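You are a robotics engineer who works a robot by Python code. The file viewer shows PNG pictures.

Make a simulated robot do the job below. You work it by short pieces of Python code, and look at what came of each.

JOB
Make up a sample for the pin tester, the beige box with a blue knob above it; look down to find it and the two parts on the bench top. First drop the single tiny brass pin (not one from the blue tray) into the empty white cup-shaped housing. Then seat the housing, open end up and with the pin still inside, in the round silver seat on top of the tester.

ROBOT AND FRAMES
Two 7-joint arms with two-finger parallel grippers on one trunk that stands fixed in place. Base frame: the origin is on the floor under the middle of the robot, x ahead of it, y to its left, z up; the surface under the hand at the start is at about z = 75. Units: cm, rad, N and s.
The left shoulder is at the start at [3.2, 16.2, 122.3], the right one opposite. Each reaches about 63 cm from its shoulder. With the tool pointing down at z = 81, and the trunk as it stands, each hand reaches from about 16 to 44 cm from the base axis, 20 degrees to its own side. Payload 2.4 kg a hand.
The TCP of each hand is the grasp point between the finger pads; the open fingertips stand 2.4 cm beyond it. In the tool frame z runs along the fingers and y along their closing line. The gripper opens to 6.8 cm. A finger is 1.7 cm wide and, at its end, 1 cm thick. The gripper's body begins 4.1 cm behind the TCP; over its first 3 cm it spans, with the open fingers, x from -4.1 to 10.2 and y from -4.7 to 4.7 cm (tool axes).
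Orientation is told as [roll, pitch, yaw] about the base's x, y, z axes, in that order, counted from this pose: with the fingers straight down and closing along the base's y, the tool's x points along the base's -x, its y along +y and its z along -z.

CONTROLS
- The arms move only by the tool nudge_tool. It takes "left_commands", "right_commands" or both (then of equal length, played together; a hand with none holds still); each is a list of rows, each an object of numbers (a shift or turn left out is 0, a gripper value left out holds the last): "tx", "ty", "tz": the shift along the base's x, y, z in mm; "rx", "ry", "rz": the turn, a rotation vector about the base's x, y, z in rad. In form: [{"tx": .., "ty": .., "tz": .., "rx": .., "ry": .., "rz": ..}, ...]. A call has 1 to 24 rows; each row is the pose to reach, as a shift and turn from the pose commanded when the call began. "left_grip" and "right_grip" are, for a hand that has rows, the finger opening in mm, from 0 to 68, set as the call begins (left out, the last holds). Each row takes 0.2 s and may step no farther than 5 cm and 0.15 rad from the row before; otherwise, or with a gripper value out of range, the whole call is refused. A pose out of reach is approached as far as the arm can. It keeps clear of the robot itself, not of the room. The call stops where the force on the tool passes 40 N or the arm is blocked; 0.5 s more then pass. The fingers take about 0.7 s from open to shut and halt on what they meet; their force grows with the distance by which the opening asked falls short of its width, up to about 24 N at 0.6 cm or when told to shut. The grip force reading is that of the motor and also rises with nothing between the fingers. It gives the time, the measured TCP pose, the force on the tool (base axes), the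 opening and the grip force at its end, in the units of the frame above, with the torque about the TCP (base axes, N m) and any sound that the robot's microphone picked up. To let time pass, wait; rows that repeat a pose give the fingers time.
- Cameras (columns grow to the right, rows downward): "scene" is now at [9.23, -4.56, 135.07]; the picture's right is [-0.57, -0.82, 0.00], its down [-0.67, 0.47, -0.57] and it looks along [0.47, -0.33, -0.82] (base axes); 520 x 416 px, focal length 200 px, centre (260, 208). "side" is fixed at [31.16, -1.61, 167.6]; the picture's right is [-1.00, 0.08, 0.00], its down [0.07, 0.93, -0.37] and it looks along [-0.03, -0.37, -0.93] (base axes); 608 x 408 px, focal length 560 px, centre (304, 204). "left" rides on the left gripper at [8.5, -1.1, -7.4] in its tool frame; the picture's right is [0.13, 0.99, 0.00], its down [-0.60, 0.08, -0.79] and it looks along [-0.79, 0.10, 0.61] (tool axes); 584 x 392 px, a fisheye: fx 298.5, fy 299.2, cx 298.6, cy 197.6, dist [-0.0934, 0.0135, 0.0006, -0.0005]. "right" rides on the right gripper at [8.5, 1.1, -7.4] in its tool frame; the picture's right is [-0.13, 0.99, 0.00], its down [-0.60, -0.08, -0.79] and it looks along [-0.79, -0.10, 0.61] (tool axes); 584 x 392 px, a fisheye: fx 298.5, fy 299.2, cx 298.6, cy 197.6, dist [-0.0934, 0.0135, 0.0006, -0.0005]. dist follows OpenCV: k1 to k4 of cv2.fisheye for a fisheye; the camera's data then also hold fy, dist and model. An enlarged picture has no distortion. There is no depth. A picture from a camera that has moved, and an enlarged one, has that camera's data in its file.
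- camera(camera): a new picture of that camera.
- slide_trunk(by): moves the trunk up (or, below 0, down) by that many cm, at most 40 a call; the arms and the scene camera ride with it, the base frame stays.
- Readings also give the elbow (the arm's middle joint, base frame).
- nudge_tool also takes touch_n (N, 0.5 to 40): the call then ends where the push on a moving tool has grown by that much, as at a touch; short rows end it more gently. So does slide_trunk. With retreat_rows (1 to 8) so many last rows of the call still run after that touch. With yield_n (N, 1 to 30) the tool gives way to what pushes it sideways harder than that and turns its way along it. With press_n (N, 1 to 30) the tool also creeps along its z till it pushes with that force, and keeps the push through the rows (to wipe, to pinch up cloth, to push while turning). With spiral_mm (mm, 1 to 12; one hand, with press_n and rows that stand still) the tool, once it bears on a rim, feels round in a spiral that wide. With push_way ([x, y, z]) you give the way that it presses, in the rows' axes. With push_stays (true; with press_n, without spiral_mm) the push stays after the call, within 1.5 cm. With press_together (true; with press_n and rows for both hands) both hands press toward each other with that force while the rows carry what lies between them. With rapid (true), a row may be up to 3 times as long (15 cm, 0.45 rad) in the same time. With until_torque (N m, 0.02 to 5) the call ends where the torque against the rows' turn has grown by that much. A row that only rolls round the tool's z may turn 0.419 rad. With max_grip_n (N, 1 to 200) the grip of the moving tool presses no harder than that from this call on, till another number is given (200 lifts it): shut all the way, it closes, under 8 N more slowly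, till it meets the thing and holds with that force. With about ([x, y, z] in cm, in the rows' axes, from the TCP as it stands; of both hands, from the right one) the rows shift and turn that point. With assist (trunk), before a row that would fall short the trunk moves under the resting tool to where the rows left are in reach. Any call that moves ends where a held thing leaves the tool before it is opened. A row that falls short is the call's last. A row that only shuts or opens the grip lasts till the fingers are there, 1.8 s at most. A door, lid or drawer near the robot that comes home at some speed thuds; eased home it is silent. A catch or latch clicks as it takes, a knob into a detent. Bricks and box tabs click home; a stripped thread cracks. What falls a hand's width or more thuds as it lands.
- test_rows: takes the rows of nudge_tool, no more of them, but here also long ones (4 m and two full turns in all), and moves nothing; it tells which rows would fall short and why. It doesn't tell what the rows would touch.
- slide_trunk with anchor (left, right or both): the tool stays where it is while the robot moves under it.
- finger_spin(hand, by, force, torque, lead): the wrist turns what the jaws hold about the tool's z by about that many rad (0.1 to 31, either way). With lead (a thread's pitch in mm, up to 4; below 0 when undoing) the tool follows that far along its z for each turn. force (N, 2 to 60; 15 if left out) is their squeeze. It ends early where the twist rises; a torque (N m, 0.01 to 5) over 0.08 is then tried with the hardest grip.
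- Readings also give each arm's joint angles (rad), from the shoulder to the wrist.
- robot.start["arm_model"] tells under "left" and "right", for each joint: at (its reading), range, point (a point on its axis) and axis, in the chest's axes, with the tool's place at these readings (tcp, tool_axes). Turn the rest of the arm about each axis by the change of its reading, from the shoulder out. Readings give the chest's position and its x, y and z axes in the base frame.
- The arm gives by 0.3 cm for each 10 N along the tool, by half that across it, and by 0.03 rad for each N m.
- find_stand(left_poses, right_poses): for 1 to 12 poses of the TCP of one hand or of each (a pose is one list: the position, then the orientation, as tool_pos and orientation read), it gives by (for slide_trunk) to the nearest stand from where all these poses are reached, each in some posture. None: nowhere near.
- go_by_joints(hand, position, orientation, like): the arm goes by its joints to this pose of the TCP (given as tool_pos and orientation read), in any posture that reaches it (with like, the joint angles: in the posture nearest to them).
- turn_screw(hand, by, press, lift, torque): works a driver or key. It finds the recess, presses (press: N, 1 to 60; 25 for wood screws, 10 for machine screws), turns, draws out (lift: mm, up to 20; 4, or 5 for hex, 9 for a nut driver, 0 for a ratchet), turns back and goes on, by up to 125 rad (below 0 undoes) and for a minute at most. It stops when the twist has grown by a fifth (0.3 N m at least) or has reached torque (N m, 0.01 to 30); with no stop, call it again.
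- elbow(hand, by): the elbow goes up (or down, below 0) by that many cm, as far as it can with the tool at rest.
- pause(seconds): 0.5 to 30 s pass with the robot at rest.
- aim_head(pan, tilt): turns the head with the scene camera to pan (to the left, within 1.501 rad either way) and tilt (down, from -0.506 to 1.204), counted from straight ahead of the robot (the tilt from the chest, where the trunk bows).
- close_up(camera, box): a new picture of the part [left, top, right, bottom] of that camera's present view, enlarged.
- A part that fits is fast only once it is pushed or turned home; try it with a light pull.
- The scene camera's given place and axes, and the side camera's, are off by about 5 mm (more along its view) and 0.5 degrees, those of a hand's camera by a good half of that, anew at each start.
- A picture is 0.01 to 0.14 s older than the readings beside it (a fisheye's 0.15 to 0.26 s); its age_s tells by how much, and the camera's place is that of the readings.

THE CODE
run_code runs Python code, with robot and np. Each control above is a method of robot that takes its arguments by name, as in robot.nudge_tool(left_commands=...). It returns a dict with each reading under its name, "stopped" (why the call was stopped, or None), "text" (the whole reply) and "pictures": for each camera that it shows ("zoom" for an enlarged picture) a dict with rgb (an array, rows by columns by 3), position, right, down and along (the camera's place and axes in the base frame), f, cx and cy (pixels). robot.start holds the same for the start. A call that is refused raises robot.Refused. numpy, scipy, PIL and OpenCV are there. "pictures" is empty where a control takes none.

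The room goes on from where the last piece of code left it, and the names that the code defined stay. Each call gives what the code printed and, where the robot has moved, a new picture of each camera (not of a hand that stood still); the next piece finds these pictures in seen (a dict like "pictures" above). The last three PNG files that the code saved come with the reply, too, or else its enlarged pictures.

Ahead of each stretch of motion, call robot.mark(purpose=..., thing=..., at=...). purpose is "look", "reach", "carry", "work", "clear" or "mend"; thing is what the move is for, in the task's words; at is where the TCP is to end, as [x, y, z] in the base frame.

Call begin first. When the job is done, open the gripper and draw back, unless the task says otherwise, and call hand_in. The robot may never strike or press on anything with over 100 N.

Request:
begin()

```text
The code runs in /workdir/runs/start0.
t: 0.0
left_tool_pos: [22.64, -3.12, 112.68]
left_orientation: [0.002, 0.002, 0.0]
left_contact_force: [0.5, -0.5, -0.6]
left_ft_torque: [0.04, -0.03, 0.0]
left_grip_width: 6.78
left_grasp_force: 0.2
left_joint angles: [1.475, 0.112, -1.134, 2.086, 1.651, -2.007, 1.958]
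left_elbow: [27.1, 16.55, 120.0]
right_tool_pos: [28.18, -32.35, 115.4]
right_orientation: [0.0, 0.002, 0.001]
right_contact_force: [-1.0, -0.2, -0.6]
right_ft_torque: [0.0, 0.02, 0.01]
right_grip_width: 6.79
right_grasp_force: 0.0
right_joint angles: [1.367, 1.421, -0.866, 1.915, 1.693, -2.009, 0.508]
right_elbow: [8.9, -39.61, 122.7]
trunk travel left (down, up): [-43.7, 41.3]
chest position: [1.73, -0.32, 122.32]
chest axes: [[0.9986, 0.0003, -0.0528], [-0.0002, 1.0, 0.0023], [0.0528, -0.0023, 0.9986]]
head pan, tilt: [-0.611, 0.962]
at 0 s; pictures: scene, right, left, side
```

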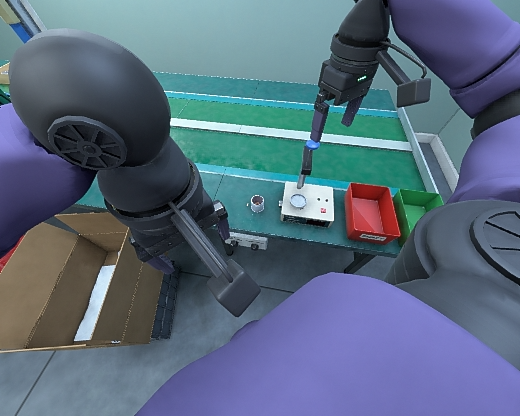

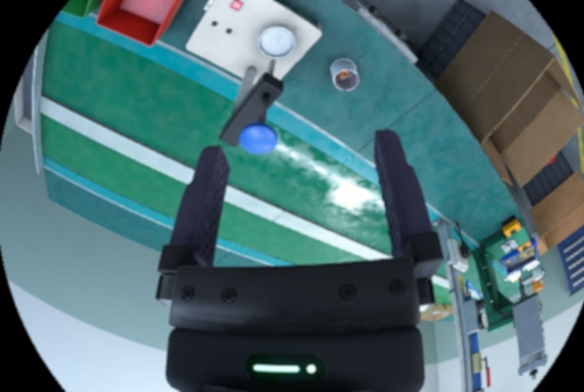

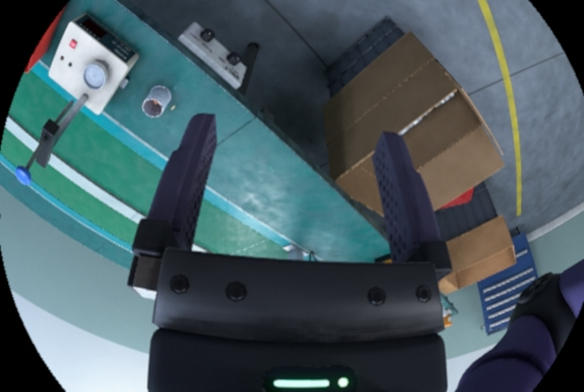

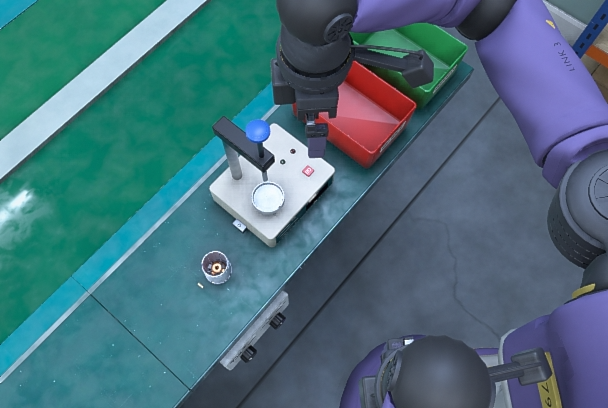

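```python
import pickle
print(robot.start.keys())
for k,v in robot.start['pictures'].items():
    print(k,{a:b for a,b in v.items() if a!='rgb'})
print(robot.start['arm_model'])
Z={}
Z['s1']=robot.close_up(camera='side',box=[180,235,260,300])
Z['s2']=robot.close_up(camera='side',box=[195,105,345,255])
Z['c1']=robot.close_up(camera='scene',box=[235,130,345,235])
print(Z['s1']['text'])
for k in Z:
    print({a:b for a,b in Z[k]['pictures']['zoom'].items() if a!='rgb'},Z[k]['pictures']['zoom']['rgb'].shape)
```

```text
dict_keys(['stopped', 'text', 't', 'left_tool_pos', 'left_orientation', 'left_contact_force', 'left_ft_torque', 'left_grip_width', 'left_grasp_force', 'left_joint angles', 'left_elbow', 'right_tool_pos', 'right_orientation', 'right_contact_force', 'right_ft_torque', 'right_grip_width', 'right_grasp_force', 'right_joint angles', 'right_elbow', 'trunk travel left (down, up)', 'chest position', 'chest axes', 'head pan, tilt', 'pictures', 'arm_model'])
scene {'position': array([  9.23,  -4.56, 135.07]), 'right': array([-5.738e-01, -8.190e-01,  3.000e-04]), 'down': array([-0.674 ,  0.472 , -0.5682]), 'along': array([ 0.4652, -0.3263, -0.8229]), 'f': 200.5, 'cx': 260.0, 'cy': 208.0, 'age_s': 0.035}
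right {'position': array([ 19.62, -31.54, 122.96]), 'right': array([1.290e-01, 9.916e-01, 6.000e-04]), 'down': array([ 0.6053, -0.0793,  0.7921]), 'along': array([ 0.7855, -0.1018, -0.6104]), 'f': 298.5, 'cx': 298.6, 'cy': 197.6, 'fy': 299.2, 'dist': array([-0.0934,  0.0135,  0.0006, -0.0005]), 'model': 'fisheye', 'age_s': 0.241}
left {'position': array([ 13.94,  -4.27, 120.23]), 'right': array([-0.1295,  0.9916,  0.0018]), 'down': array([0.6039, 0.0774, 0.7933]), 'along': array([ 0.7865,  0.1038, -0.6089]), 'f': 298.5, 'cx': 298.6, 'cy': 197.6, 'fy': 299.2, 'dist': array([-0.0934,  0.0135,  0.0006, -0.0005]), 'model': 'fisheye', 'age_s': 0.203}
side {'position': array([ 31.16,  -1.61, 167.6 ]), 'right': array([-0.997 ,  0.0777,  0.    ]), 'down': array([ 0.0723,  0.9274, -0.367 ]), 'along': array([-0.0285, -0.3659, -0.9302]), 'f': 560.5, 'cx': 304.0, 'cy': 204.0, 'age_s': 0.083}
{'left': {'at': [1.4755, 0.11257, -1.13464, 2.08514, 1.65038, -2.00643, 1.95878], 'range': [[-1.15192, 2.96706], [-0.40143, 2.56563], [-2.56563, 2.56563], [0.03491, 2.51327], [-2.86234, 2.86234], [-2.00713, 2.00713], [-3.00197, 3.00197]], 'point': [[1.53, 10.39, -0.01], [1.53, 16.51, -0.02], [8.63, 17.31, -0.68], [25.56, 16.83, -1.12], [25.42, 10.0, 2.07], [19.94, -2.59, 8.15], [20.24, -2.6, 2.65]], 'axis': [[-0.0001, -1.0, 0.0023], [0.0914, 0.0023, 0.9958], [-0.9895, -0.1119, 0.091], [-0.0356, -0.4219, -0.9059], [0.3651, 0.8384, -0.4048], [-0.9245, 0.3776, -0.0517], [-0.0548, 0.0025, 0.9985]], 'slides': [False, False, False, False, False, False, False], 'tcp': [20.85, -2.63, -8.43], 'tool_axes': [[-0.9985, -0.0008, -0.0548], [-0.0006, 1.0, -0.0026], [0.0548, -0.0025, -0.9985]]}, 'right': {'at': [1.36677, 1.42, -0.86638, 1.91498, 1.69227, -2.0094, 0.50754], 'range': [[-1.15192, 2.96706], [-0.40143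, 2.56563], [-2.56563, 2.56563], [0.03491, 2.51327], [-2.86234, 2.86234], [-2.00713, 2.00713], [-3.00197, 3.00197]], 'point': [[1.53, -9.83, 0.04], [1.52, -15.94, 0.05], [2.58, -23.04, -0.15], [7.32, -39.29, 0.66], [13.86, -38.5, 4.31], [25.37, -31.86, 11.3], [25.67, -31.89, 5.81]], 'axis': [[-0.0001, -1.0, 0.0023], [-0.1989, -0.0022, -0.98], [0.1471, -0.9887, -0.0276], [-0.4759, -0.0952, 0.8743], [0.7667, 0.4423, 0.4654], [0.4855, -0.8737, 0.0305], [0.0548, -0.0044, -0.9985]], 'slides': [False, False, False, False, False, False, False], 'tcp': [26.28, -31.93, -5.28], 'tool_axes': [[-0.9985, -0.0004, -0.0548], [-0.0002, 1.0, -0.0044], [0.0548, -0.0044, -0.9985]]}}
6.28 times; it has an f, cx and cy of its own
{'position': array([ 31.16,  -1.61, 167.6 ]), 'right': array([-0.997 ,  0.0777,  0.    ]), 'down': array([ 0.0723,  0.9274, -0.367 ]), 'along': array([-0.0285, -0.3659, -0.9302]), 'f': 3518.1, 'cx': 831.3, 'cy': -194.6, 'age_s': 0.083} (408, 608, 3)
{'position': array([ 31.16,  -1.61, 167.6 ]), 'right': array([-0.997 ,  0.0777,  0.    ]), 'down': array([ 0.0723,  0.9274, -0.367 ]), 'along': array([-0.0285, -0.3659, -0.9302]), 'f': 1524.5, 'cx': 396.5, 'cy': 269.3, 'age_s': 0.083} (408, 608, 3)
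{'position': array([  9.23,  -4.56, 135.07]), 'right': array([-5.738e-01, -8.190e-01,  3.000e-04]), 'down': array([-0.674 ,  0.472 , -0.5682]), 'along': array([ 0.4652, -0.3263, -0.8229]), 'f': 794.5, 'cx': 141.1, 'cy': 309.0, 'age_s': 0.035} (416, 520, 3)
at 0 s; pictures: 002_zoom.png, 003_zoom.png, 004_zoom.png
```

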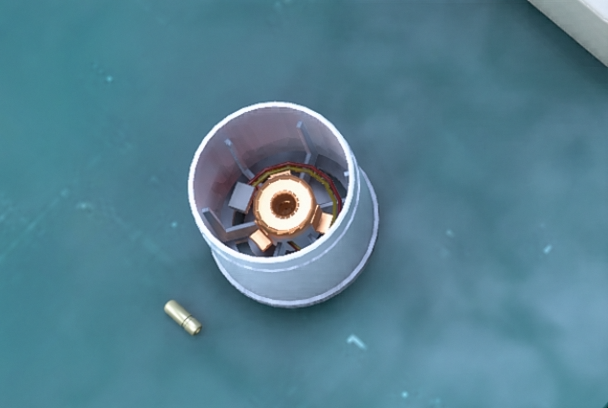

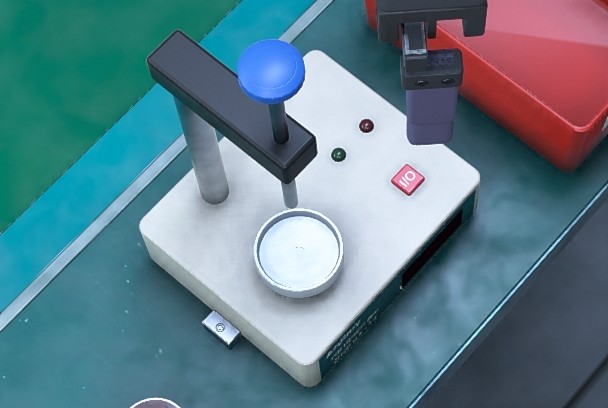

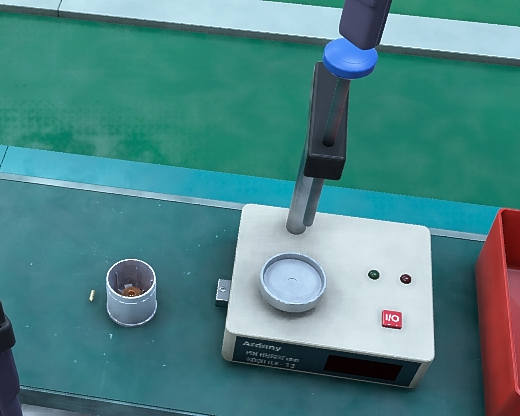

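```python
from PIL import Image
import cv2
def cam(d): return {a:b for a,b in d.items() if a!='rgb'}
def zoom(c,box,name=None):
    p=robot.close_up(camera=c,box=box)['pictures']['zoom']
    if name: Z[name]=p
    return p
for k in list(Z): 
    if 'pictures' in Z[k]: Z[k]=Z[k]['pictures']['zoom']
zoom('scene',[238,188,274,218],'c2')
zoom('scene',[275,135,335,225],'c3')
zoom('right',[215,10,375,160],'r1')
for k in ['c2','c3','r1']: print(cam(Z[k]))
```

```text
{'position': array([  9.23,  -4.56, 135.07]), 'right': array([-5.738e-01, -8.190e-01,  3.000e-04]), 'down': array([-0.674 ,  0.472 , -0.5682]), 'along': array([ 0.4652, -0.3263, -0.8229]), 'f': 2780.9, 'cx': 315.5, 'cy': 277.3, 'age_s': 0.035}
{'position': array([  9.23,  -4.56, 135.07]), 'right': array([-5.738e-01, -8.190e-01,  3.000e-04]), 'down': array([-0.674 ,  0.472 , -0.5682]), 'along': array([ 0.4652, -0.3263, -0.8229]), 'f': 927.0, 'cx': 52.0, 'cy': 337.4, 'age_s': 0.035}
{'position': array([ 19.62, -31.54, 122.96]), 'right': array([1.290e-01, 9.916e-01, 6.000e-04]), 'down': array([ 0.6053, -0.0793,  0.7921]), 'along': array([ 0.7855, -0.1018, -0.6104]), 'f': 858.5, 'cx': 306.0, 'cy': 689.0, 'age_s': 0.241}
at 0 s; pictures: 005_zoom.png, 006_zoom.png, 007_zoom.png
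```

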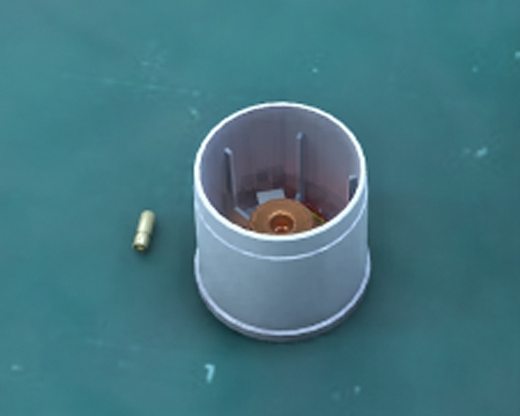

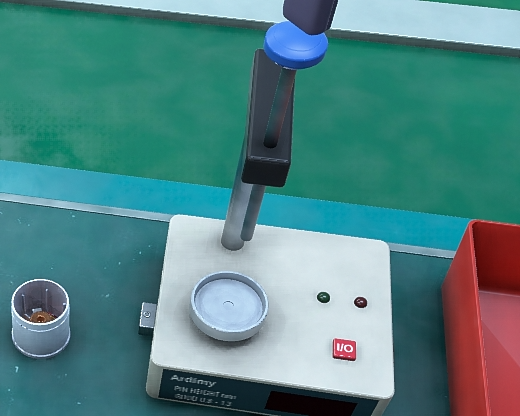

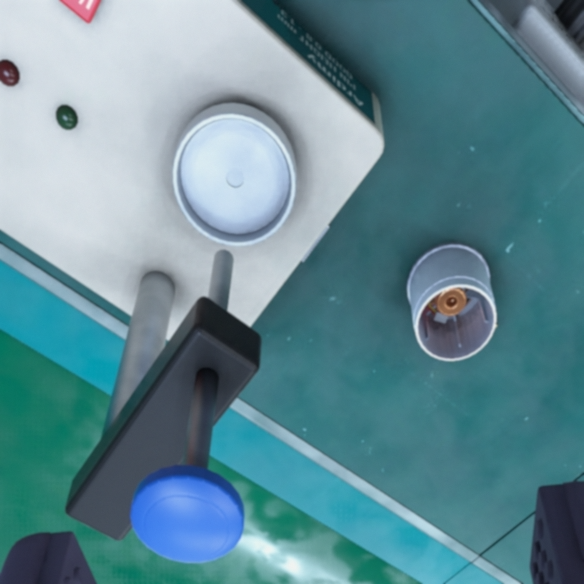

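```python
zoom('left',[125,70,195,130],'l1')
zoom('left',[5,10,150,195],'l2')
zoom('right',[315,50,385,105],'r2')
for k in ['l1','l2','r2']: print(cam(Z[k]))
```

```text
{'position': array([ 13.94,  -4.27, 120.23]), 'right': array([-0.1295,  0.9916,  0.0018]), 'down': array([0.6039, 0.0774, 0.7933]), 'along': array([ 0.7865,  0.1038, -0.6089]), 'f': 1502.5, 'cx': 1147.7, 'cy': 896.3, 'age_s': 0.203}
{'position': array([ 13.94,  -4.27, 120.23]), 'right': array([-0.1295,  0.9916,  0.0018]), 'down': array([0.6039, 0.0774, 0.7933]), 'along': array([ 0.7865,  0.1038, -0.6089]), 'f': 273.6, 'cx': 586.4, 'cy': 586.4, 'age_s': 0.203}
{'position': array([ 19.62, -31.54, 122.96]), 'right': array([1.290e-01, 9.916e-01, 6.000e-04]), 'down': array([ 0.6053, -0.0793,  0.7921]), 'along': array([ 0.7855, -0.1018, -0.6104]), 'f': 2074.8, 'cx': -119.4, 'cy': 1226.4, 'age_s': 0.241}
at 0 s; pictures: 008_zoom.png, 009_zoom.png, 010_zoom.png
```

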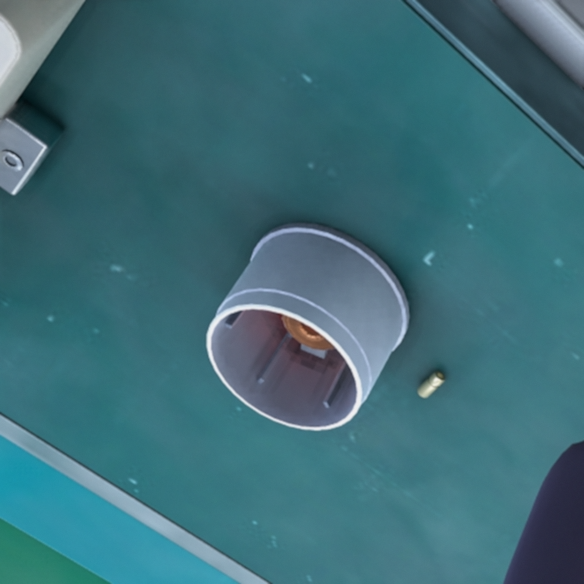

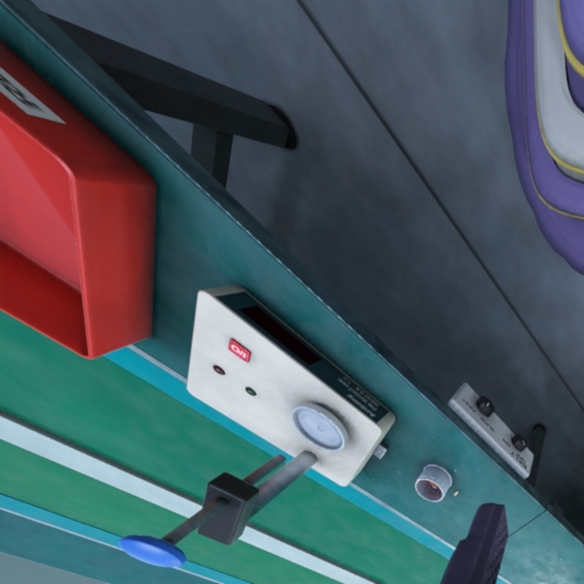

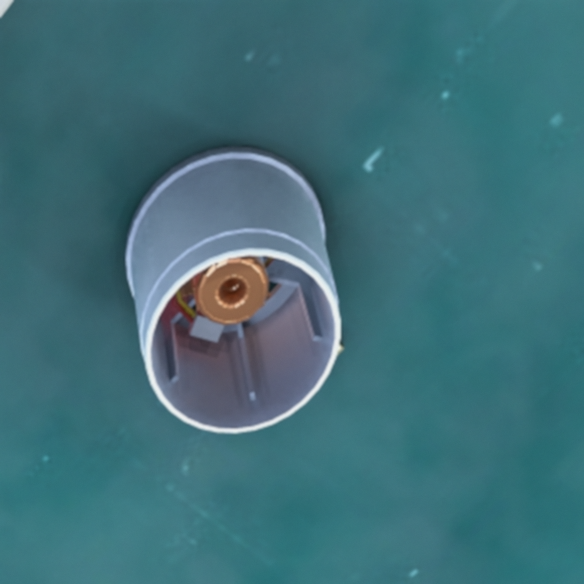

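```python
def ray(c,u,v):
    if c.get('model')=='fisheye':
        K=np.array([[c['f'],0,c['cx']],[0,c['fy'],c['cy']],[0,0,1]])
        x,y=cv2.fisheye.undistortPoints(np.array([[[u,v]]],float),K,np.array(c['dist'],float))[0,0]
    else:
        x=(u-c['cx'])/c['f'];y=(v-c['cy'])/c.get('fy',c['f'])
    d=np.array(c['right'])*x+np.array(c['down'])*y+np.array(c['along'])
    return np.array(c['position'],float),d/np.linalg.norm(d)
def proj(c,P):
    P=np.atleast_2d(P)-c['position']
    X=np.c_[P@c['right'],P@c['down'],P@c['along']]
    if c.get('model')=='fisheye':
        r=np.hypot(X[:,0],X[:,1]);th=np.arctan2(r,X[:,2]);k=c['dist']
        td=th*(1+k[0]*th**2+k[1]*th**4+k[2]*th**6+k[3]*th**8)
        return np.c_[c['f']*td*X[:,0]/r+c['cx'],c['fy']*td*X[:,1]/r+c['cy']]
    return np.c_[c['f']*X[:,0]/X[:,2]+c['cx'],c.get('fy',c['f'])*X[:,1]/X[:,2]+c['cy']]
def tri(obs):
    A=np.zeros((3,3));b=np.zeros(3);rs=[]
    for k,u,v in obs:
        o,d=ray(Z[k] if isinstance(k,str) else k,u,v);M=np.eye(3)-np.outer(d,d);A+=M;b+=M@o;rs.append((o,M))
    p=np.linalg.solve(A,b)
    return p,[round(float(np.linalg.norm(M@(p-o))),2) for o,M in rs]
def onz(k,u,v,z):
    o,d=ray(Z[k] if isinstance(k,str) else k,u,v);return o+d*(z-o[2])/d[2]
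np.set_printoptions(precision=3,suppress=True)
OBS={
'pin':[('s1',183,317),('c2',144,231),('l1',431,385)],
'rim':[('s1',272,182),('c2',280,171),('l1',285,367),('r2',243,341)],
'hub':[('s1',284,204),('c2',281,220),('r2',232,291)],
'seat':[('s2',300,253),('c3',228,303),('r1',235,179)],
'plunger':[('s2',291,203),('c3',247,237),('r1',224,258)],
'knob':[('s2',271,68),('c3',296,42),('r1',188,518)],
'green':[('s2',338,155),('c3',323.5,297),('r1',67,117),('l2',251,391)],
'red':[('s2',366,126),('c3',360.5,302),('r1',8,72),('l2',219,370)],
'scr':[('s1',356,341),('c2',210,372),('l1',429,258),('r2',373,160)],
'scr2':[('s1',547,249),('c2',355,390),('l1',306,78),('r2',251,57)],
'scr3':[('s1',109,79),('c2',195,110),('l1',255,522),('r2',186,468)],
'clip':[('s2',220,327),('c3',146.5,317),('l1',12,159)],
}
for k,o in OBS.items(): print(k,*tri(o))
```

```text
pin [ 46.727 -24.81   75.381] [0.19, 0.53, 0.35]
rim [ 43.635 -26.923  80.171] [0.16, 0.58, 0.5, 0.69]
hub [ 43.462 -26.897  78.827] [0.34, 0.56, 0.47]
seat [ 34.238 -36.475  83.522] [0.28, 0.52, 0.5]
plunger [ 34.236 -36.589  90.474] [0.25, 0.56, 0.46]
knob [ 34.162 -36.657 105.31 ] [0.14, 0.35, 0.26]
green [ 31.617 -43.742  80.935] [0.05, 0.6, 0.8, 0.55]
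red [ 29.724 -45.596  80.99 ] [0.05, 0.59, 0.79, 0.51]
scr [ 42.14  -23.624  75.892] [0.16, 0.63, 0.54, 0.76]
scr2 [ 37.812 -25.784  77.111] [1.09, 0.9, 1.84, 2.01]
scr3 [ 47.21  -28.212  80.915] [1.37, 1.88, 1.09, 0.3]
clip [ 39.864 -34.692  76.142] [0.16, 0.38, 0.23]
at 0 s; pictures: none, as the robot has not moved
```

```python
zoom('scene',[300,10,440,150],'g1')
zoom('side',[260,0,445,165],'g2')
zoom('scene',[100,170,280,325],'g3')
for k in ['g1','g2','g3']: print(cam(Z[k]))
```

```text
{'position': array([  9.23,  -4.56, 135.07]), 'right': array([-0.574, -0.819,  0.   ]), 'down': array([-0.674,  0.472, -0.568]), 'along': array([ 0.465, -0.326, -0.823]), 'f': 595.9, 'cx': -66.9, 'cy': 588.3, 'age_s': 0.035}
{'position': array([ 31.16,  -1.61, 167.6 ]), 'right': array([-0.997,  0.078,  0.   ]), 'down': array([ 0.072,  0.927, -0.367]), 'along': array([-0.029, -0.366, -0.93 ]), 'f': 1385.9, 'cx': 184.1, 'cy': 504.4, 'age_s': 0.083}
{'position': array([  9.23,  -4.56, 135.07]), 'right': array([-0.574, -0.819,  0.   ]), 'down': array([-0.674,  0.472, -0.568]), 'along': array([ 0.465, -0.326, -0.823]), 'f': 538.2, 'cx': 447.9, 'cy': 102.0, 'age_s': 0.035}
at 0 s; pictures: 011_zoom.png, 012_zoom.png, 013_zoom.png
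```

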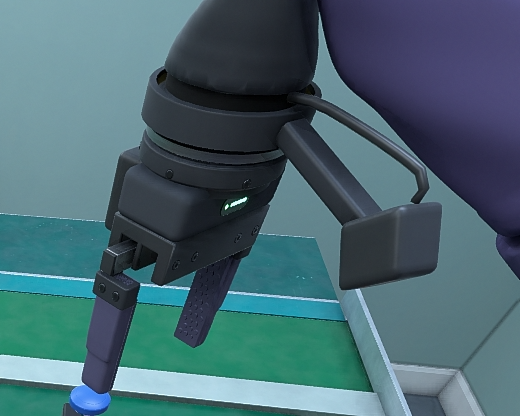

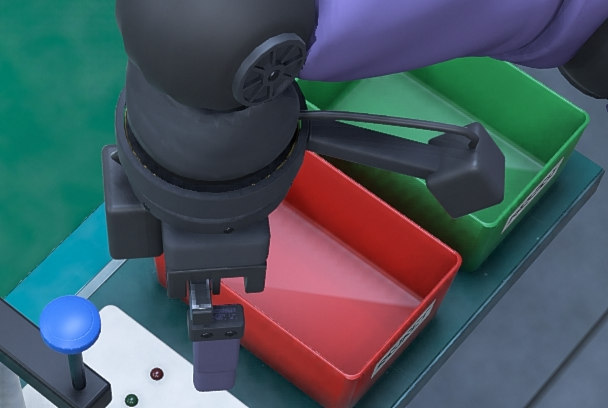

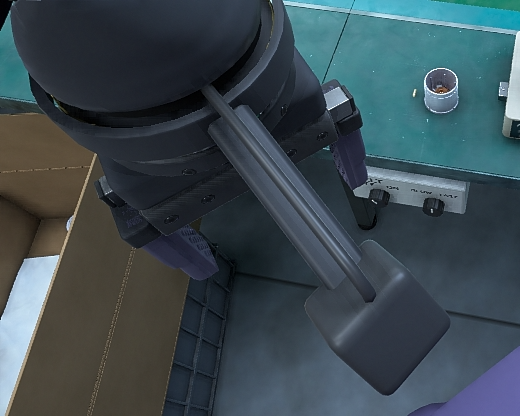

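```python
zoom('side',[235,165,305,220],'s3')
zoom('scene',[280,175,320,212],'c4')
zoom('right',[245,15,310,80],'r3')
for k in ['s3','c4','r3']: print(cam(Z[k]))
```

```text
{'position': array([ 31.16,  -1.61, 167.6 ]), 'right': array([-0.997,  0.078,  0.   ]), 'down': array([ 0.072,  0.927, -0.367]), 'along': array([-0.029, -0.366, -0.93 ]), 'f': 4157.8, 'cx': 556.2, 'cy': 289.3, 'age_s': 0.083}
{'position': array([  9.23,  -4.56, 135.07]), 'right': array([-0.574, -0.819,  0.   ]), 'down': array([-0.674,  0.472, -0.568]), 'along': array([ 0.465, -0.326, -0.823]), 'f': 2254.8, 'cx': -189.7, 'cy': 371.0, 'age_s': 0.035}
{'position': array([ 19.62, -31.54, 122.96]), 'right': array([0.129, 0.992, 0.001]), 'down': array([ 0.605, -0.079,  0.792]), 'along': array([ 0.785, -0.102, -0.61 ]), 'f': 1796.8, 'cx': 447.9, 'cy': 1341.6, 'age_s': 0.241}
at 0 s; pictures: 014_zoom.png, 015_zoom.png, 016_zoom.png
```

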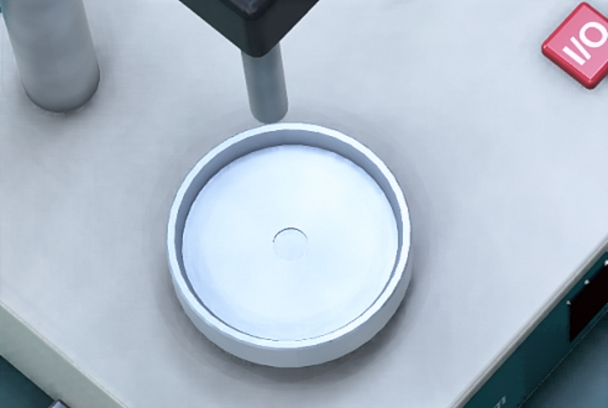

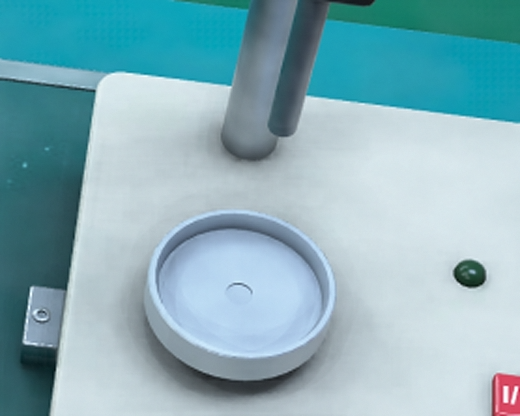

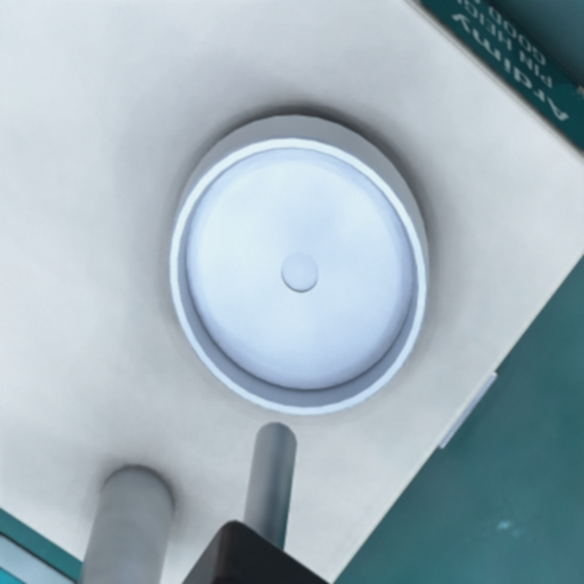

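```python
from scipy.optimize import least_squares
from scipy.spatial.transform import Rotation as Rot
def show(k,pts=None,name='o.png',scale=1,circles=None,c=None,crop=None):
    p=Z[k] if isinstance(k,str) else k
    c=c or p
    im=cv2.resize(np.ascontiguousarray(p['rgb']),None,fx=scale,fy=scale,interpolation=cv2.INTER_CUBIC)
    if pts is not None:
        for q in proj(c,np.array(pts)):
            cv2.circle(im,(int(q[0]*scale*16),int(q[1]*scale*16)),24,(255,0,0),-1,cv2.LINE_AA,4)
    if crop: im=im[crop[1]*scale:crop[3]*scale,crop[0]*scale:crop[2]*scale]
    Image.fromarray(im).save(name)
def circ(C,r,n=36):
    a=np.linspace(0,2*np.pi,n,endpoint=False)
    return np.array(C)+r*np.c_[np.cos(a),np.sin(a),0*a]
def adj(c,d):
    # d: shift (cam axes, cm) and rotation (cam axes, rad)
    A=np.c_[c['right'],c['down'],c['along']]
    B=A@Rot.from_rotvec(d[3:]).as_matrix()
    o=dict(c);o['position']=np.array(c['position'])+A@d[:3];o['right'],o['down'],o['along']=B.T
    return o
def which(k): return {'s':0,'g':None,'c':1,'r':2,'l':3}[k[0]]
OBS={
'pin':[('s1',183,317),('c2',144,231),('l1',431,385)],
'rim':[('s1',272,182),('c2',280,171),('l1',285,367),('r2',243,341)],
'hub':[('s1',284,204),('c2',281,220),('r2',232,291)],
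'seat':[('s3',290.5,244),('c4',239,293),('r3',300,272)],
'seatrim':[('s3',289,235.5),('c4',241.5,283.5),('r3',298.5,277)],
'plunger':[('s3',269,106),('c4',282,126),('r3',276,443)],
'knob':[('s2',271,68),('c3',296,42),('r1',188,518)],
'green':[('s2',338,155),('c4',470,273),('r1',67,117),('l2',251,391)],
'red':[('s2',366,126),('c3',360.5,302),('r1',8,72),('l2',219,370)],
'scr':[('s1',356,341),('c2',210,372),('l1',429,258),('r2',373,160)],
'clip':[('s2',220,327),('c4',41,315),('l1',12,159)],
}
def bundle(OBS):
    names=list(OBS);P0=np.array([tri(OBS[n])[0] for n in names])
    sig=np.array([[.35,.35,.6,.006,.006,.006]]*2+[[.2,.2,.3,.0035,.0035,.0035]]*2)
    def res(x):
        D=x[:24].reshape(4,6);P=x[24:].reshape(-1,3);r=[(D/sig).ravel()]
        for n,p in zip(names,P):
            for k,u,v in OBS[n]:
                c=adj(Z[k],D[which(k)]);dep=(p-c['position'])@c['along']
                r.append((proj(c,p)[0]-[u,v])*dep/c['f']/0.05)
        return np.concatenate(r)
    s=least_squares(res,np.r_[np.zeros(24),P0.ravel()],loss='soft_l1',f_scale=2)
    return s.x[:24].reshape(4,6),dict(zip(names,s.x[24:].reshape(-1,3))),s
D,PT,s=bundle(OBS)
print(D);print(PT);print(s.fun[24:].round(1))
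```

```text
[[-0.216  0.009 -0.082 -0.002 -0.     0.002]
 [-0.17   0.064 -0.274 -0.002 -0.01   0.003]
 [-0.018 -0.244 -0.588  0.003 -0.    -0.002]
 [-0.112  0.151  0.346 -0.002 -0.    -0.003]]
{'pin': array([ 46.918, -24.361,  75.801]), 'rim': array([ 43.893, -26.735,  79.868]), 'hub': array([ 43.913, -26.737,  77.724]), 'seat': array([ 34.607, -36.687,  81.977]), 'seatrim': array([ 34.587, -36.703,  82.397]), 'plunger': array([ 34.6  , -36.743,  89.417]), 'knob': array([ 34.536, -36.843, 104.586]), 'green': array([ 31.798, -43.682,  80.614]), 'red': array([ 29.884, -45.535,  80.697]), 'scr': array([ 42.382, -23.41 ,  75.581]), 'clip': array([ 40.056, -34.125,  76.771])}
[-0.   0.3 -0.2 -0.3 -0.3 -0.4  0.2 -0.3  0.   0.2  0.2  0.2 -0.1  0.1
 -0.2 -0.4  0.2  0.7  0.3  0.4 -0.3 -0.2 -0.1 -0.2  0.2 -0.5  0.2  0.
  0.2  0.4  0.   0.6 -0.4 -0.4 -0.1 -0.3  0.3 -0.8 -0.1  0.2  0.3  0.
  0.1  0.   0.3  0.1 -0.2  0.1 -0.4 -0.1  0.   0.4  0.4  0.1 -0.2 -0.1
 -0.2  0.4  0.1 -0.2  0.1  0.1 -0.4 -0.3 -0.1  0.1 -0.2 -0.4 -0.1  0.5
  0.4 -0.1 -0.1  0. ]
at 0 s; pictures: none, as the robot has not moved
```

```python
R0=np.diag([-1.,1,-1])
def Rof(o): return Rot.from_euler('xyz',o).as_matrix()@R0
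def oof(R): return Rot.from_matrix(R@R0.T).as_euler('xyz')
S=robot.start
Rr=Rof(S['right_orientation']);pr=np.array(S['right_tool_pos'])
g1=adj(Z['g1'],D[1]);g2=adj(Z['g2'],D[0])
for n,a,b in [('tip-x',(82,385),(193,389)),('tip+x',(108,393),(234,389)),('rail+x',(165,286),(265,291)),('motor',(106,228),(110,256)),('motor top',(121,152),(104,150)),('knuck+x',(122,311),(244,338)),('knuck-x',(93,294),(189,342)),('knuck top+x',(127,287),(243,320)),('screw1',(102,288),(205,334)),('screw2',(116,295),(229,332)),('cam a',(341,289),(454,217)),('cam b',(343,228),(428,183)),('cam c',(402,208),(480,165))]:
    p,e=tri([(g1,*a),(g2,*b)]);print(n,Rr.T@(p-pr),e)
for n,k in [('rim',('s1',[(188.5,182),(356,182)],79.87)),('base',('s1',[(210,235),(380,222)],75.8)),('seat',('s3',[(167,235),(411,235),(174,235),(404,235),(183,244),(398,244)],82.3))]:
    c=adj(Z[k[0]],D[0]);q=[onz(c,u,v,k[2]) for u,v in k[1]]
    print(n,[np.linalg.norm(q[i]-q[i+1]).round(2) for i in range(0,len(q),2)])
c=adj(Z['s1'],D[0]);a=onz(c,169,303,75.8);b=onz(c,197,331,75.8);print('pin',a,b,np.linalg.norm(a-b),np.degrees(np.arctan2(*(b-a)[1::-1])))
c=adj(Z['c2'],D[1]);a=onz(c,148,213,75.8);b=onz(c,140,248,75.8);print('pin',a,b,np.linalg.norm(a-b),np.degrees(np.arctan2(*(b-a)[1::-1])))
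c=adj(Z['l1'],D[3]);a=onz(c,422,394,75.8);b=onz(c,440,376,75.8);print('pin',a,b,np.linalg.norm(a-b),np.degrees(np.arctan2(*(b-a)[1::-1])))
c=adj(Z['s2'],D[0])
print('tester top',[onz(c,u,v,80.6) for u,v in [(136,228),(311,367),(483,178),(316,46)]])
c=adj(S['pictures']['side'],D[0]);print('edge',[onz(c,u,v,75.55) for u,v in [(190,390),(290,278),(472,69)]])
print('arm',tri([(adj(Z['s2'],D[0]),283,170),(adj(Z['c3'],D[1]),245,165),(adj(Z['r1'],D[2]),260,365)]),tri([(adj(Z['s2'],D[0]),316,137),(adj(Z['c3'],D[1]),291,169),(adj(Z['r1'],D[2]),195,322)]))
print('arm low',tri([(adj(Z['s2'],D[0]),286,184),(adj(Z['c3'],D[1]),242,182),(adj(Z['r1'],D[2]),260,335)]))
```

```text
tip-x [-0.706  3.877  2.532] [0.04, 0.04]
tip+x [1.173 4.1   1.935] [0.27, 0.27]
rail+x [ 2.224  3.2   -4.471] [0.11, 0.11]
motor [-3.814  1.066 -4.33 ] [0.06, 0.06]
motor top [-4.204 -0.533 -7.817] [0.87, 0.87]
knuck+x [ 1.272  4.613 -3.269] [0.07, 0.07]
knuck-x [-0.905  4.486 -3.095] [0.1, 0.1]
knuck top+x [ 1.171  4.487 -4.414] [0.01, 0.01]
screw1 [-0.298  4.563 -3.721] [0.05, 0.05]
screw2 [ 0.657  4.582 -3.795] [0.06, 0.06]
cam a [ 9.364  2.242 -7.212] [0.04, 0.04]
cam b [ 8.146  1.782 -8.879] [0.01, 0.01]
cam c [  9.784   2.054 -10.192] [0.01, 0.01]
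rim [np.float64(4.31)]
base [np.float64(4.55)]
seat [np.float64(5.41), np.float64(5.1), np.float64(4.76)]
pin [ 47.287 -24.785  75.8  ] [ 46.555 -23.969  75.8  ] 1.0962192071066337 131.85856067246726
pin [ 47.322 -24.766  75.8  ] [ 46.493 -23.981  75.8  ] 1.141408327048462 136.57336016192062
pin [ 47.341 -24.739  75.8  ] [ 46.543 -23.97   75.8  ] 1.1082419979362708 136.0517423503293
tester top [array([ 44.636, -39.7  ,  80.6  ]), array([ 34.35 , -29.809,  80.6  ]), array([ 22.839, -41.368,  80.6  ]), array([ 32.727, -51.649,  80.6  ])]
edge [array([48.841, -7.943, 75.55 ]), array([ 32.002, -24.523,  75.55 ]), array([ -6.302, -63.191,  75.55 ])]
arm (array([ 34.624, -35.102,  96.924]), [0.08, 0.12, 0.11]) (array([ 32.811, -36.878,  97.014]), [0.02, 0.1, 0.11])
arm low (array([ 34.55 , -35.106,  95.409]), [0.02, 0.02, 0.01])
at 0 s; pictures: none, as the robot has not moved
```

```python
AM=S['arm_model']['right']
CH=np.array(S['chest axes']).T; CP=np.array(S['chest position'])
rng=np.array(AM['range']);q0=np.array(AM['at'])
def fk(q,dz=0,pts=False):
    R=np.eye(3);t=np.zeros(3);J=[]
    for i in range(7):
        p=np.array(AM['point'][i]);a=np.array(AM['axis'][i]);a=a/np.linalg.norm(a)
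        J.append(R@p+t)
        Ri=Rot.from_rotvec(a*(q[i]-q0[i])).as_matrix()
        t=R@(p-Ri@p)+t;R=R@Ri
    P=CH@(R@np.array(AM['tcp'])+t)+CP+[0,0,dz];T=CH@R@np.array(AM['tool_axes']).T
    if pts: return P,T,np.array(J)@CH.T+CP+[0,0,dz]
    return P,T
print(fk(np.array(S['right_joint angles']),0,True))
def ik(P,T,qs,dz,w=0.02):
    def r(q):
        p,R=fk(q,dz);return np.r_[(p-P),20*Rot.from_matrix(R@T.T).as_rotvec(),w*(q-qs)]
    s=least_squares(r,np.clip(qs,rng[:,0]+.021,rng[:,1]-.021),bounds=(rng[:,0]+.02,rng[:,1]-.02))
    return s.x,np.linalg.norm(s.fun[:6])
def Rdown(yaw): return Rof([0,0,np.radians(yaw)])
def Rside(head,tilt):
    # fingers point along heading, tilted from the vertical, camera on top
    h=np.array([np.cos(np.radians(head)),np.sin(np.radians(head)),0]);t=np.radians(tilt)
    z=h*np.sin(t)-np.array([0,0,np.cos(t)]);x=h*np.cos(t)+np.array([0,0,np.sin(t)])
    return np.c_[x,np.cross(z,x),z]
from scipy.spatial.transform import Slerp
def follow(q,poses,dzs,n=10):
    P,T=fk(q,dzs[0]);out=[]
    for j,(P1,T1) in enumerate(poses):
        sl=Slerp([0,1],Rot.from_matrix([T,T1]));em=0
        for f in np.linspace(0,1,n+1)[1:]:
            q,e=ik(P+(np.array(P1)-P)*f,sl(f).as_matrix(),q,dzs[j]+(dzs[j+1]-dzs[j])*f);em=max(em,e)
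        P,T=np.array(P1),T1
        print(np.round(P1,1),q.round(2),'err',round(em,2),round(e,2),'elbow',fk(q,dzs[j+1],True)[2][3].round(1))
    return q
for dz in [-16,-22]:
  for yaw in [45,-135]:
    print('dz',dz,'yaw',yaw)
    follow(q0,[([44,-23,97],Rdown(yaw)),([46.9,-24.4,77.9],Rdown(yaw)),([43.9,-26.7,83],Rdown(yaw)),([41,-23,84],Rside(-35,45)),([43.2,-26.2,78.8],Rside(-35,66)),([30,-32,86],Rside(-35,66)),([33.9,-36.2,85.3],Rside(-35,66))],[0]+[dz]*7)
for dz in [0]:
    print(robot.find_stand(right_poses=[[46.9,-24.4,77.9,0,0,np.radians(45)],[43.9,-26.7,84,0,0,np.radians(45)],[43.2,-26.2,78.8,*oof(Rside(-45,66))],[33.9,-36.2,85.3,*oof(Rside(-45,66))]])['text'])
```

```text
(array([ 27.689, -32.242, 115.604]), array([[-1.   ,  0.   ,  0.003],
       [ 0.001,  1.   , -0.002],
       [-0.003, -0.002, -1.   ]]), array([[  3.262, -10.15 , 122.257],
       [  3.254, -16.26 , 122.253],
       [  4.296, -23.36 , 121.983],
       [  9.059, -39.615, 122.51 ],
       [ 15.782, -38.837, 125.816],
       [ 27.646, -32.22 , 132.209],
       [ 27.659, -32.234, 126.711]]))
dz -16 yaw 45
[ 44 -23  97] [ 1.61  0.66 -1.19  1.1   1.39 -1.9  -0.38] err 0.0 0.0 elbow [ 23.6 -29.  107. ]
[ 46.9 -24.4  77.9] [ 1.29  0.4  -1.27  0.48  1.28 -1.38 -0.72] err 0.0 0.0 elbow [ 25.3 -23.2  99.5]
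[ 43.9 -26.7  83. ] [ 1.3   0.73 -1.25  1.04  1.31 -1.54 -0.51] err 0.0 0.0 elbow [ 22.  -30.4 100.9]
[ 41 -23  84] [ 1.41  0.92 -1.75  1.96  0.53 -1.47 -1.29] err 0.0 0.0 elbow [ 19.3 -33.7 102.3]
[ 43.2 -26.2  78.8] [ 1.21  0.82 -1.9   1.69 -0.01 -1.42 -1.02] err 0.0 0.0 elbow [ 19.6 -32.   98.2]
[ 30 -32  86] [ 1.26  1.47 -1.99  2.44 -0.21 -1.53 -1.1 ] err 0.0 0.0 elbow [  7.4 -39.8 103.6]
[ 33.9 -36.2  85.3] [ 1.31  1.48 -1.94  2.19 -0.14 -1.27 -1.13] err 0.0 0.0 elbow [  7.4 -39.9 104. ]
dz -16 yaw -135
[ 44 -23  97] [ 1.59  0.65 -1.15  1.1   1.36 -1.92  2.76] err 0.0 0.0 elbow [ 23.7 -28.9 106.7]
[ 46.9 -24.4  77.9] [ 1.28  0.4  -1.23  0.48  1.25 -1.39  2.42] err 0.0 0.0 elbow [ 25.2 -23.2  99.4]
[ 43.9 -26.7  83. ] [ 1.28  0.72 -1.2   1.05  1.28 -1.56  2.63] err 0.0 0.0 elbow [ 22.  -30.3 100.6]
[ 41 -23  84] [ 0.45 -0.38  0.45  2.   -0.48 -1.39  2.98] err 3.21 3.21 elbow [14.3 -8.4 86.4]
[ 43.2 -26.2  78.8] [ 0.3  -0.38  0.58  1.71 -0.3  -0.56  2.98] err 3.24 2.44 elbow [10.9 -8.7 84.7]
[ 30 -32  86] [-0.06 -0.34  0.59  2.43 -0.07 -1.    2.97] err 2.2 0.0 elbow [ 2.9 -9.7 83.1]
[ 33.9 -36.2  85.3] [ 0.11 -0.17  0.66  2.19 -0.02 -0.99  2.98] err 0.0 0.0 elbow [  6.7 -13.9  82.6]
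dz -22 yaw 45
[ 44 -23  97] [ 1.83  0.6  -1.34  0.94  1.5  -1.96 -0.44] err 0.0 0.0 elbow [ 23.9 -27.6 105.4]
[ 46.9 -24.4  77.9] [ 1.43  0.54 -1.41  0.74  1.41 -1.5  -0.59] err 0.0 0.0 elbow [ 24.8 -26.2  96.6]
[ 43.9 -26.7  83. ] [ 1.51  0.77 -1.38  1.1   1.45 -1.63 -0.47] err 0.0 0.0 elbow [ 22.1 -31.1  98.6]
[ 41 -23  84] [ 1.64  0.96 -1.79  2.05  0.71 -1.53 -1.34] err 0.0 0.0 elbow [ 19.2 -34.3 100. ]
[ 43.2 -26.2  78.8] [ 1.44  0.9  -1.97  1.89  0.13 -1.49 -1.09] err 0.0 0.0 elbow [ 19.6 -33.5  96.2]
[ 30 -32  86] [ 0.14  1.54 -0.56  2.49  0.01 -1.5  -1.33] err 2.05 2.05 elbow [  5.7 -40.1  98.4]
[ 33.9 -36.2  85.3] [ 0.2   1.63 -0.61  2.34  0.07 -1.28 -1.29] err 1.54 0.0 elbow [  5.4 -40.2 100.6]
dz -22 yaw -135
[ 44 -23  97] [ 1.83  0.6  -1.33  0.94  1.5  -1.96  2.71] err 0.0 0.0 elbow [ 23.9 -27.6 105.3]
[ 46.9 -24.4  77.9] [ 1.43  0.54 -1.4   0.74  1.41 -1.5   2.56] err 0.0 0.0 elbow [ 24.8 -26.2  96.5]
[ 43.9 -26.7  83. ] [ 1.5   0.77 -1.38  1.1   1.44 -1.63  2.67] err 0.0 0.0 elbow [ 22.1 -31.1  98.6]
[ 41 -23  84] [ 0.59 -0.38  0.37  2.07 -0.62 -1.6   2.98] err 2.25 2.25 elbow [17.1 -8.2 82.3]
[ 43.2 -26.2  78.8] [ 0.35 -0.38  0.5   1.92 -0.37 -0.84  2.98] err 2.6 2.41 elbow [12.1 -8.5 79.3]
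[ 30 -32  86] [ 0.26 -0.38  0.68  2.49 -0.15 -1.25  2.78] err 2.06 2.04 elbow [10.  -8.9 78.4]
[ 33.9 -36.2  85.3] [ 0.4  -0.27  0.8   2.34 -0.08 -1.27  2.72] err 1.53 0.0 elbow [ 13.1 -11.7  78.8]
by: -20.0
at 0 s; pictures: scene, side
```

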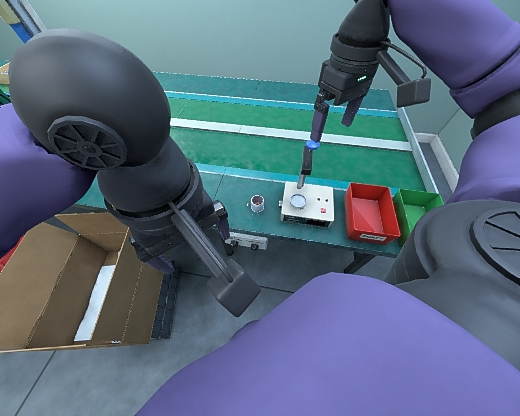

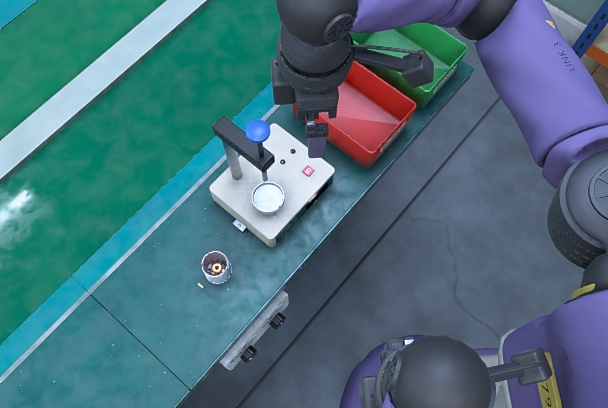

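```python
zoom('right',[170,110,440,290],'rf')
zoom('scene',[303,95,365,150],'g4')
zoom('side',[295,115,340,165],'g5')
print(cam(Z['rf']))
```

```text
{'position': array([ 19.62, -31.54, 122.96]), 'right': array([0.129, 0.992, 0.001]), 'down': array([ 0.605, -0.079,  0.792]), 'along': array([ 0.785, -0.102, -0.61 ]), 'f': 559.1, 'cx': 274.9, 'cy': 286.2, 'age_s': 0.241}
at 0 s; pictures: 019_zoom.png, 020_zoom.png, 021_zoom.png
```

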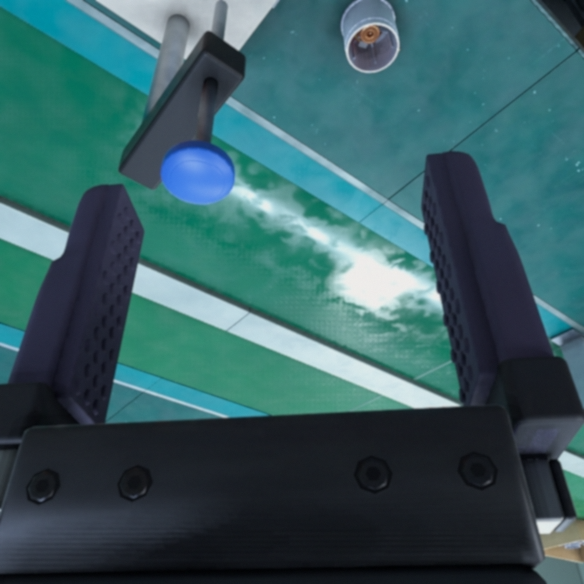

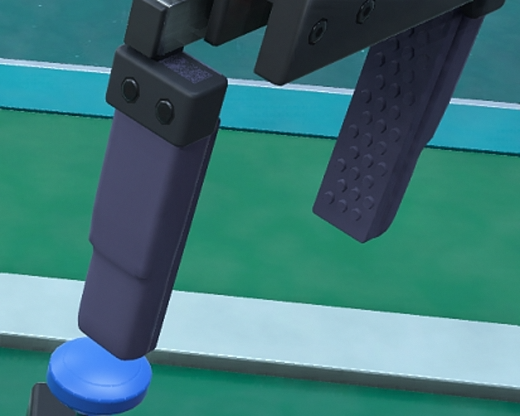

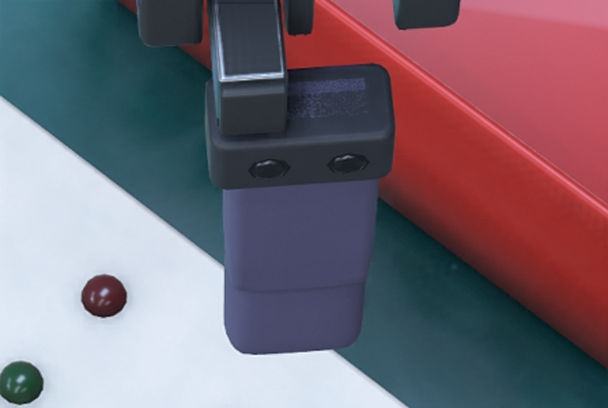

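```python
from scipy.interpolate import PchipInterpolator
from scipy.spatial.transform import RotationSpline
ST=dict(S)
def upd(r):
    for k,v in r.items():
        if k not in('pictures','text'): ST[k]=v
    return r
def pose(): return np.array(ST['right_tool_pos'],float),Rof(ST['right_orientation'])
def mkrows(way,n,ease=True):
    P0,T0=pose();Ps=[P0]+[np.array(w[0],float) for w in way];Ts=[T0]+[w[1] for w in way]
    rv=np.array([Rot.from_matrix(T@T0.T).as_rotvec() for T in Ts])
    L=np.r_[0,np.cumsum([max(np.linalg.norm(Ps[i+1]-Ps[i]),25*Rot.from_matrix(Ts[i+1]@Ts[i].T).magnitude(),1e-3) for i in range(len(way))])]
    f=PchipInterpolator(L/L[-1],np.c_[np.array(Ps)-P0,rv])
    u=np.linspace(0,1,n+1)[1:]
    if ease: u=0.45*u+0.55*(3*u**2-2*u**3)
    return [dict(zip(['tx','ty','tz','rx','ry','rz'],map(float,np.r_[x[:3]*10,x[3:]]))) for x in f(u)]
def rep(r):
    print('stopped',r['stopped'],'| pos',r.get('right_tool_pos'),'ori',r.get('right_orientation'),'F',r.get('right_contact_force'),'w',r.get('right_grip_width'),'gf',r.get('right_grasp_force'),'q',r.get('right_joint angles'),'elbow',r.get('right_elbow'))
def go(way,n,grip=None,ease=True,**kw):
    rows=mkrows(way,n,ease)
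    if grip is not None: kw['right_grip']=grip
    r=upd(robot.nudge_tool(right_commands=rows,**kw));rep(r);return r
way=[([44.5,-22.6,113],Rdown(45))]
t=robot.test_rows(right_commands=mkrows(way,9));print(t['text'])
```

```text
every row is in reach
at 0 s; pictures: scene, side
```

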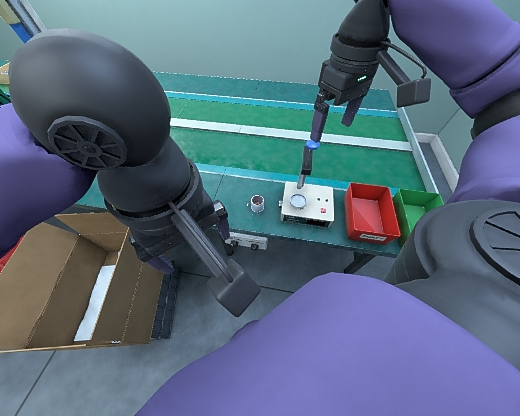

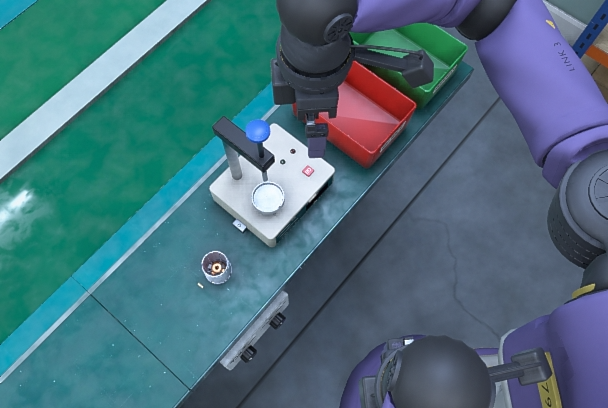

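```python
robot.mark(purpose='reach',thing='tiny brass pin',at=[47.1,-24.2,78.0])
r=go(way,9,grip=26)
if not r['stopped']:
    r=upd(robot.slide_trunk(by=-18));rep(r);print(r['text'])
```

```text
stopped None | pos [44.43, -22.41, 113.31] ori [-0.004, 0.004, 0.783] F [-0.2, 0.2, -0.2] w 2.61 gf 0.1 q [1.658, 0.67, -1.306, 1.129, 1.466, -1.843, -0.335] elbow [23.2, -29.19, 124.39]
stopped None | pos [44.22, -22.6, 95.12] ori [-0.004, 0.002, 0.783] F [-0.1, 0.2, 1.2] w 2.61 gf 0.1 q [1.714, 0.773, -1.262, 1.335, 1.492, -1.871, -0.23] elbow [24.32, -31.1, 105.75]
t: 5.8
left_tool_pos: [22.49, -3.09, 94.74]
left_orientation: [0.003, 0.002, -0.002]
left_contact_force: [0.5, -0.1, -0.4]
left_ft_torque: [0.02, -0.02, -0.02]
left_grip_width: 6.78
left_grasp_force: 0.1
left_joint angles: [1.655, 0.12, -1.222, 2.169, 1.721, -1.887, 2.061]
left_elbow: [29.41, 16.47, 104.46]
right_tool_pos: [44.22, -22.6, 95.12]
right_orientation: [-0.004, 0.002, 0.783]
right_contact_force: [-0.1, 0.2, 1.2]
right_ft_torque: [-0.01, -0.04, 0.01]
right_grip_width: 2.61
right_grasp_force: 0.1
right_joint angles: [1.714, 0.773, -1.262, 1.335, 1.492, -1.871, -0.23]
right_elbow: [24.32, -31.1, 105.75]
trunk travel left (down, up): [-26.3, 58.7]
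chest position: [3.98, -0.13, 105.03]
chest axes: [[0.9897, 0.0002, -0.1431], [0.0, 1.0, 0.0016], [0.1431, -0.0015, 0.9897]]
head pan, tilt: [-0.611, 0.962]
at 6 s; pictures: scene, right, left, side
```

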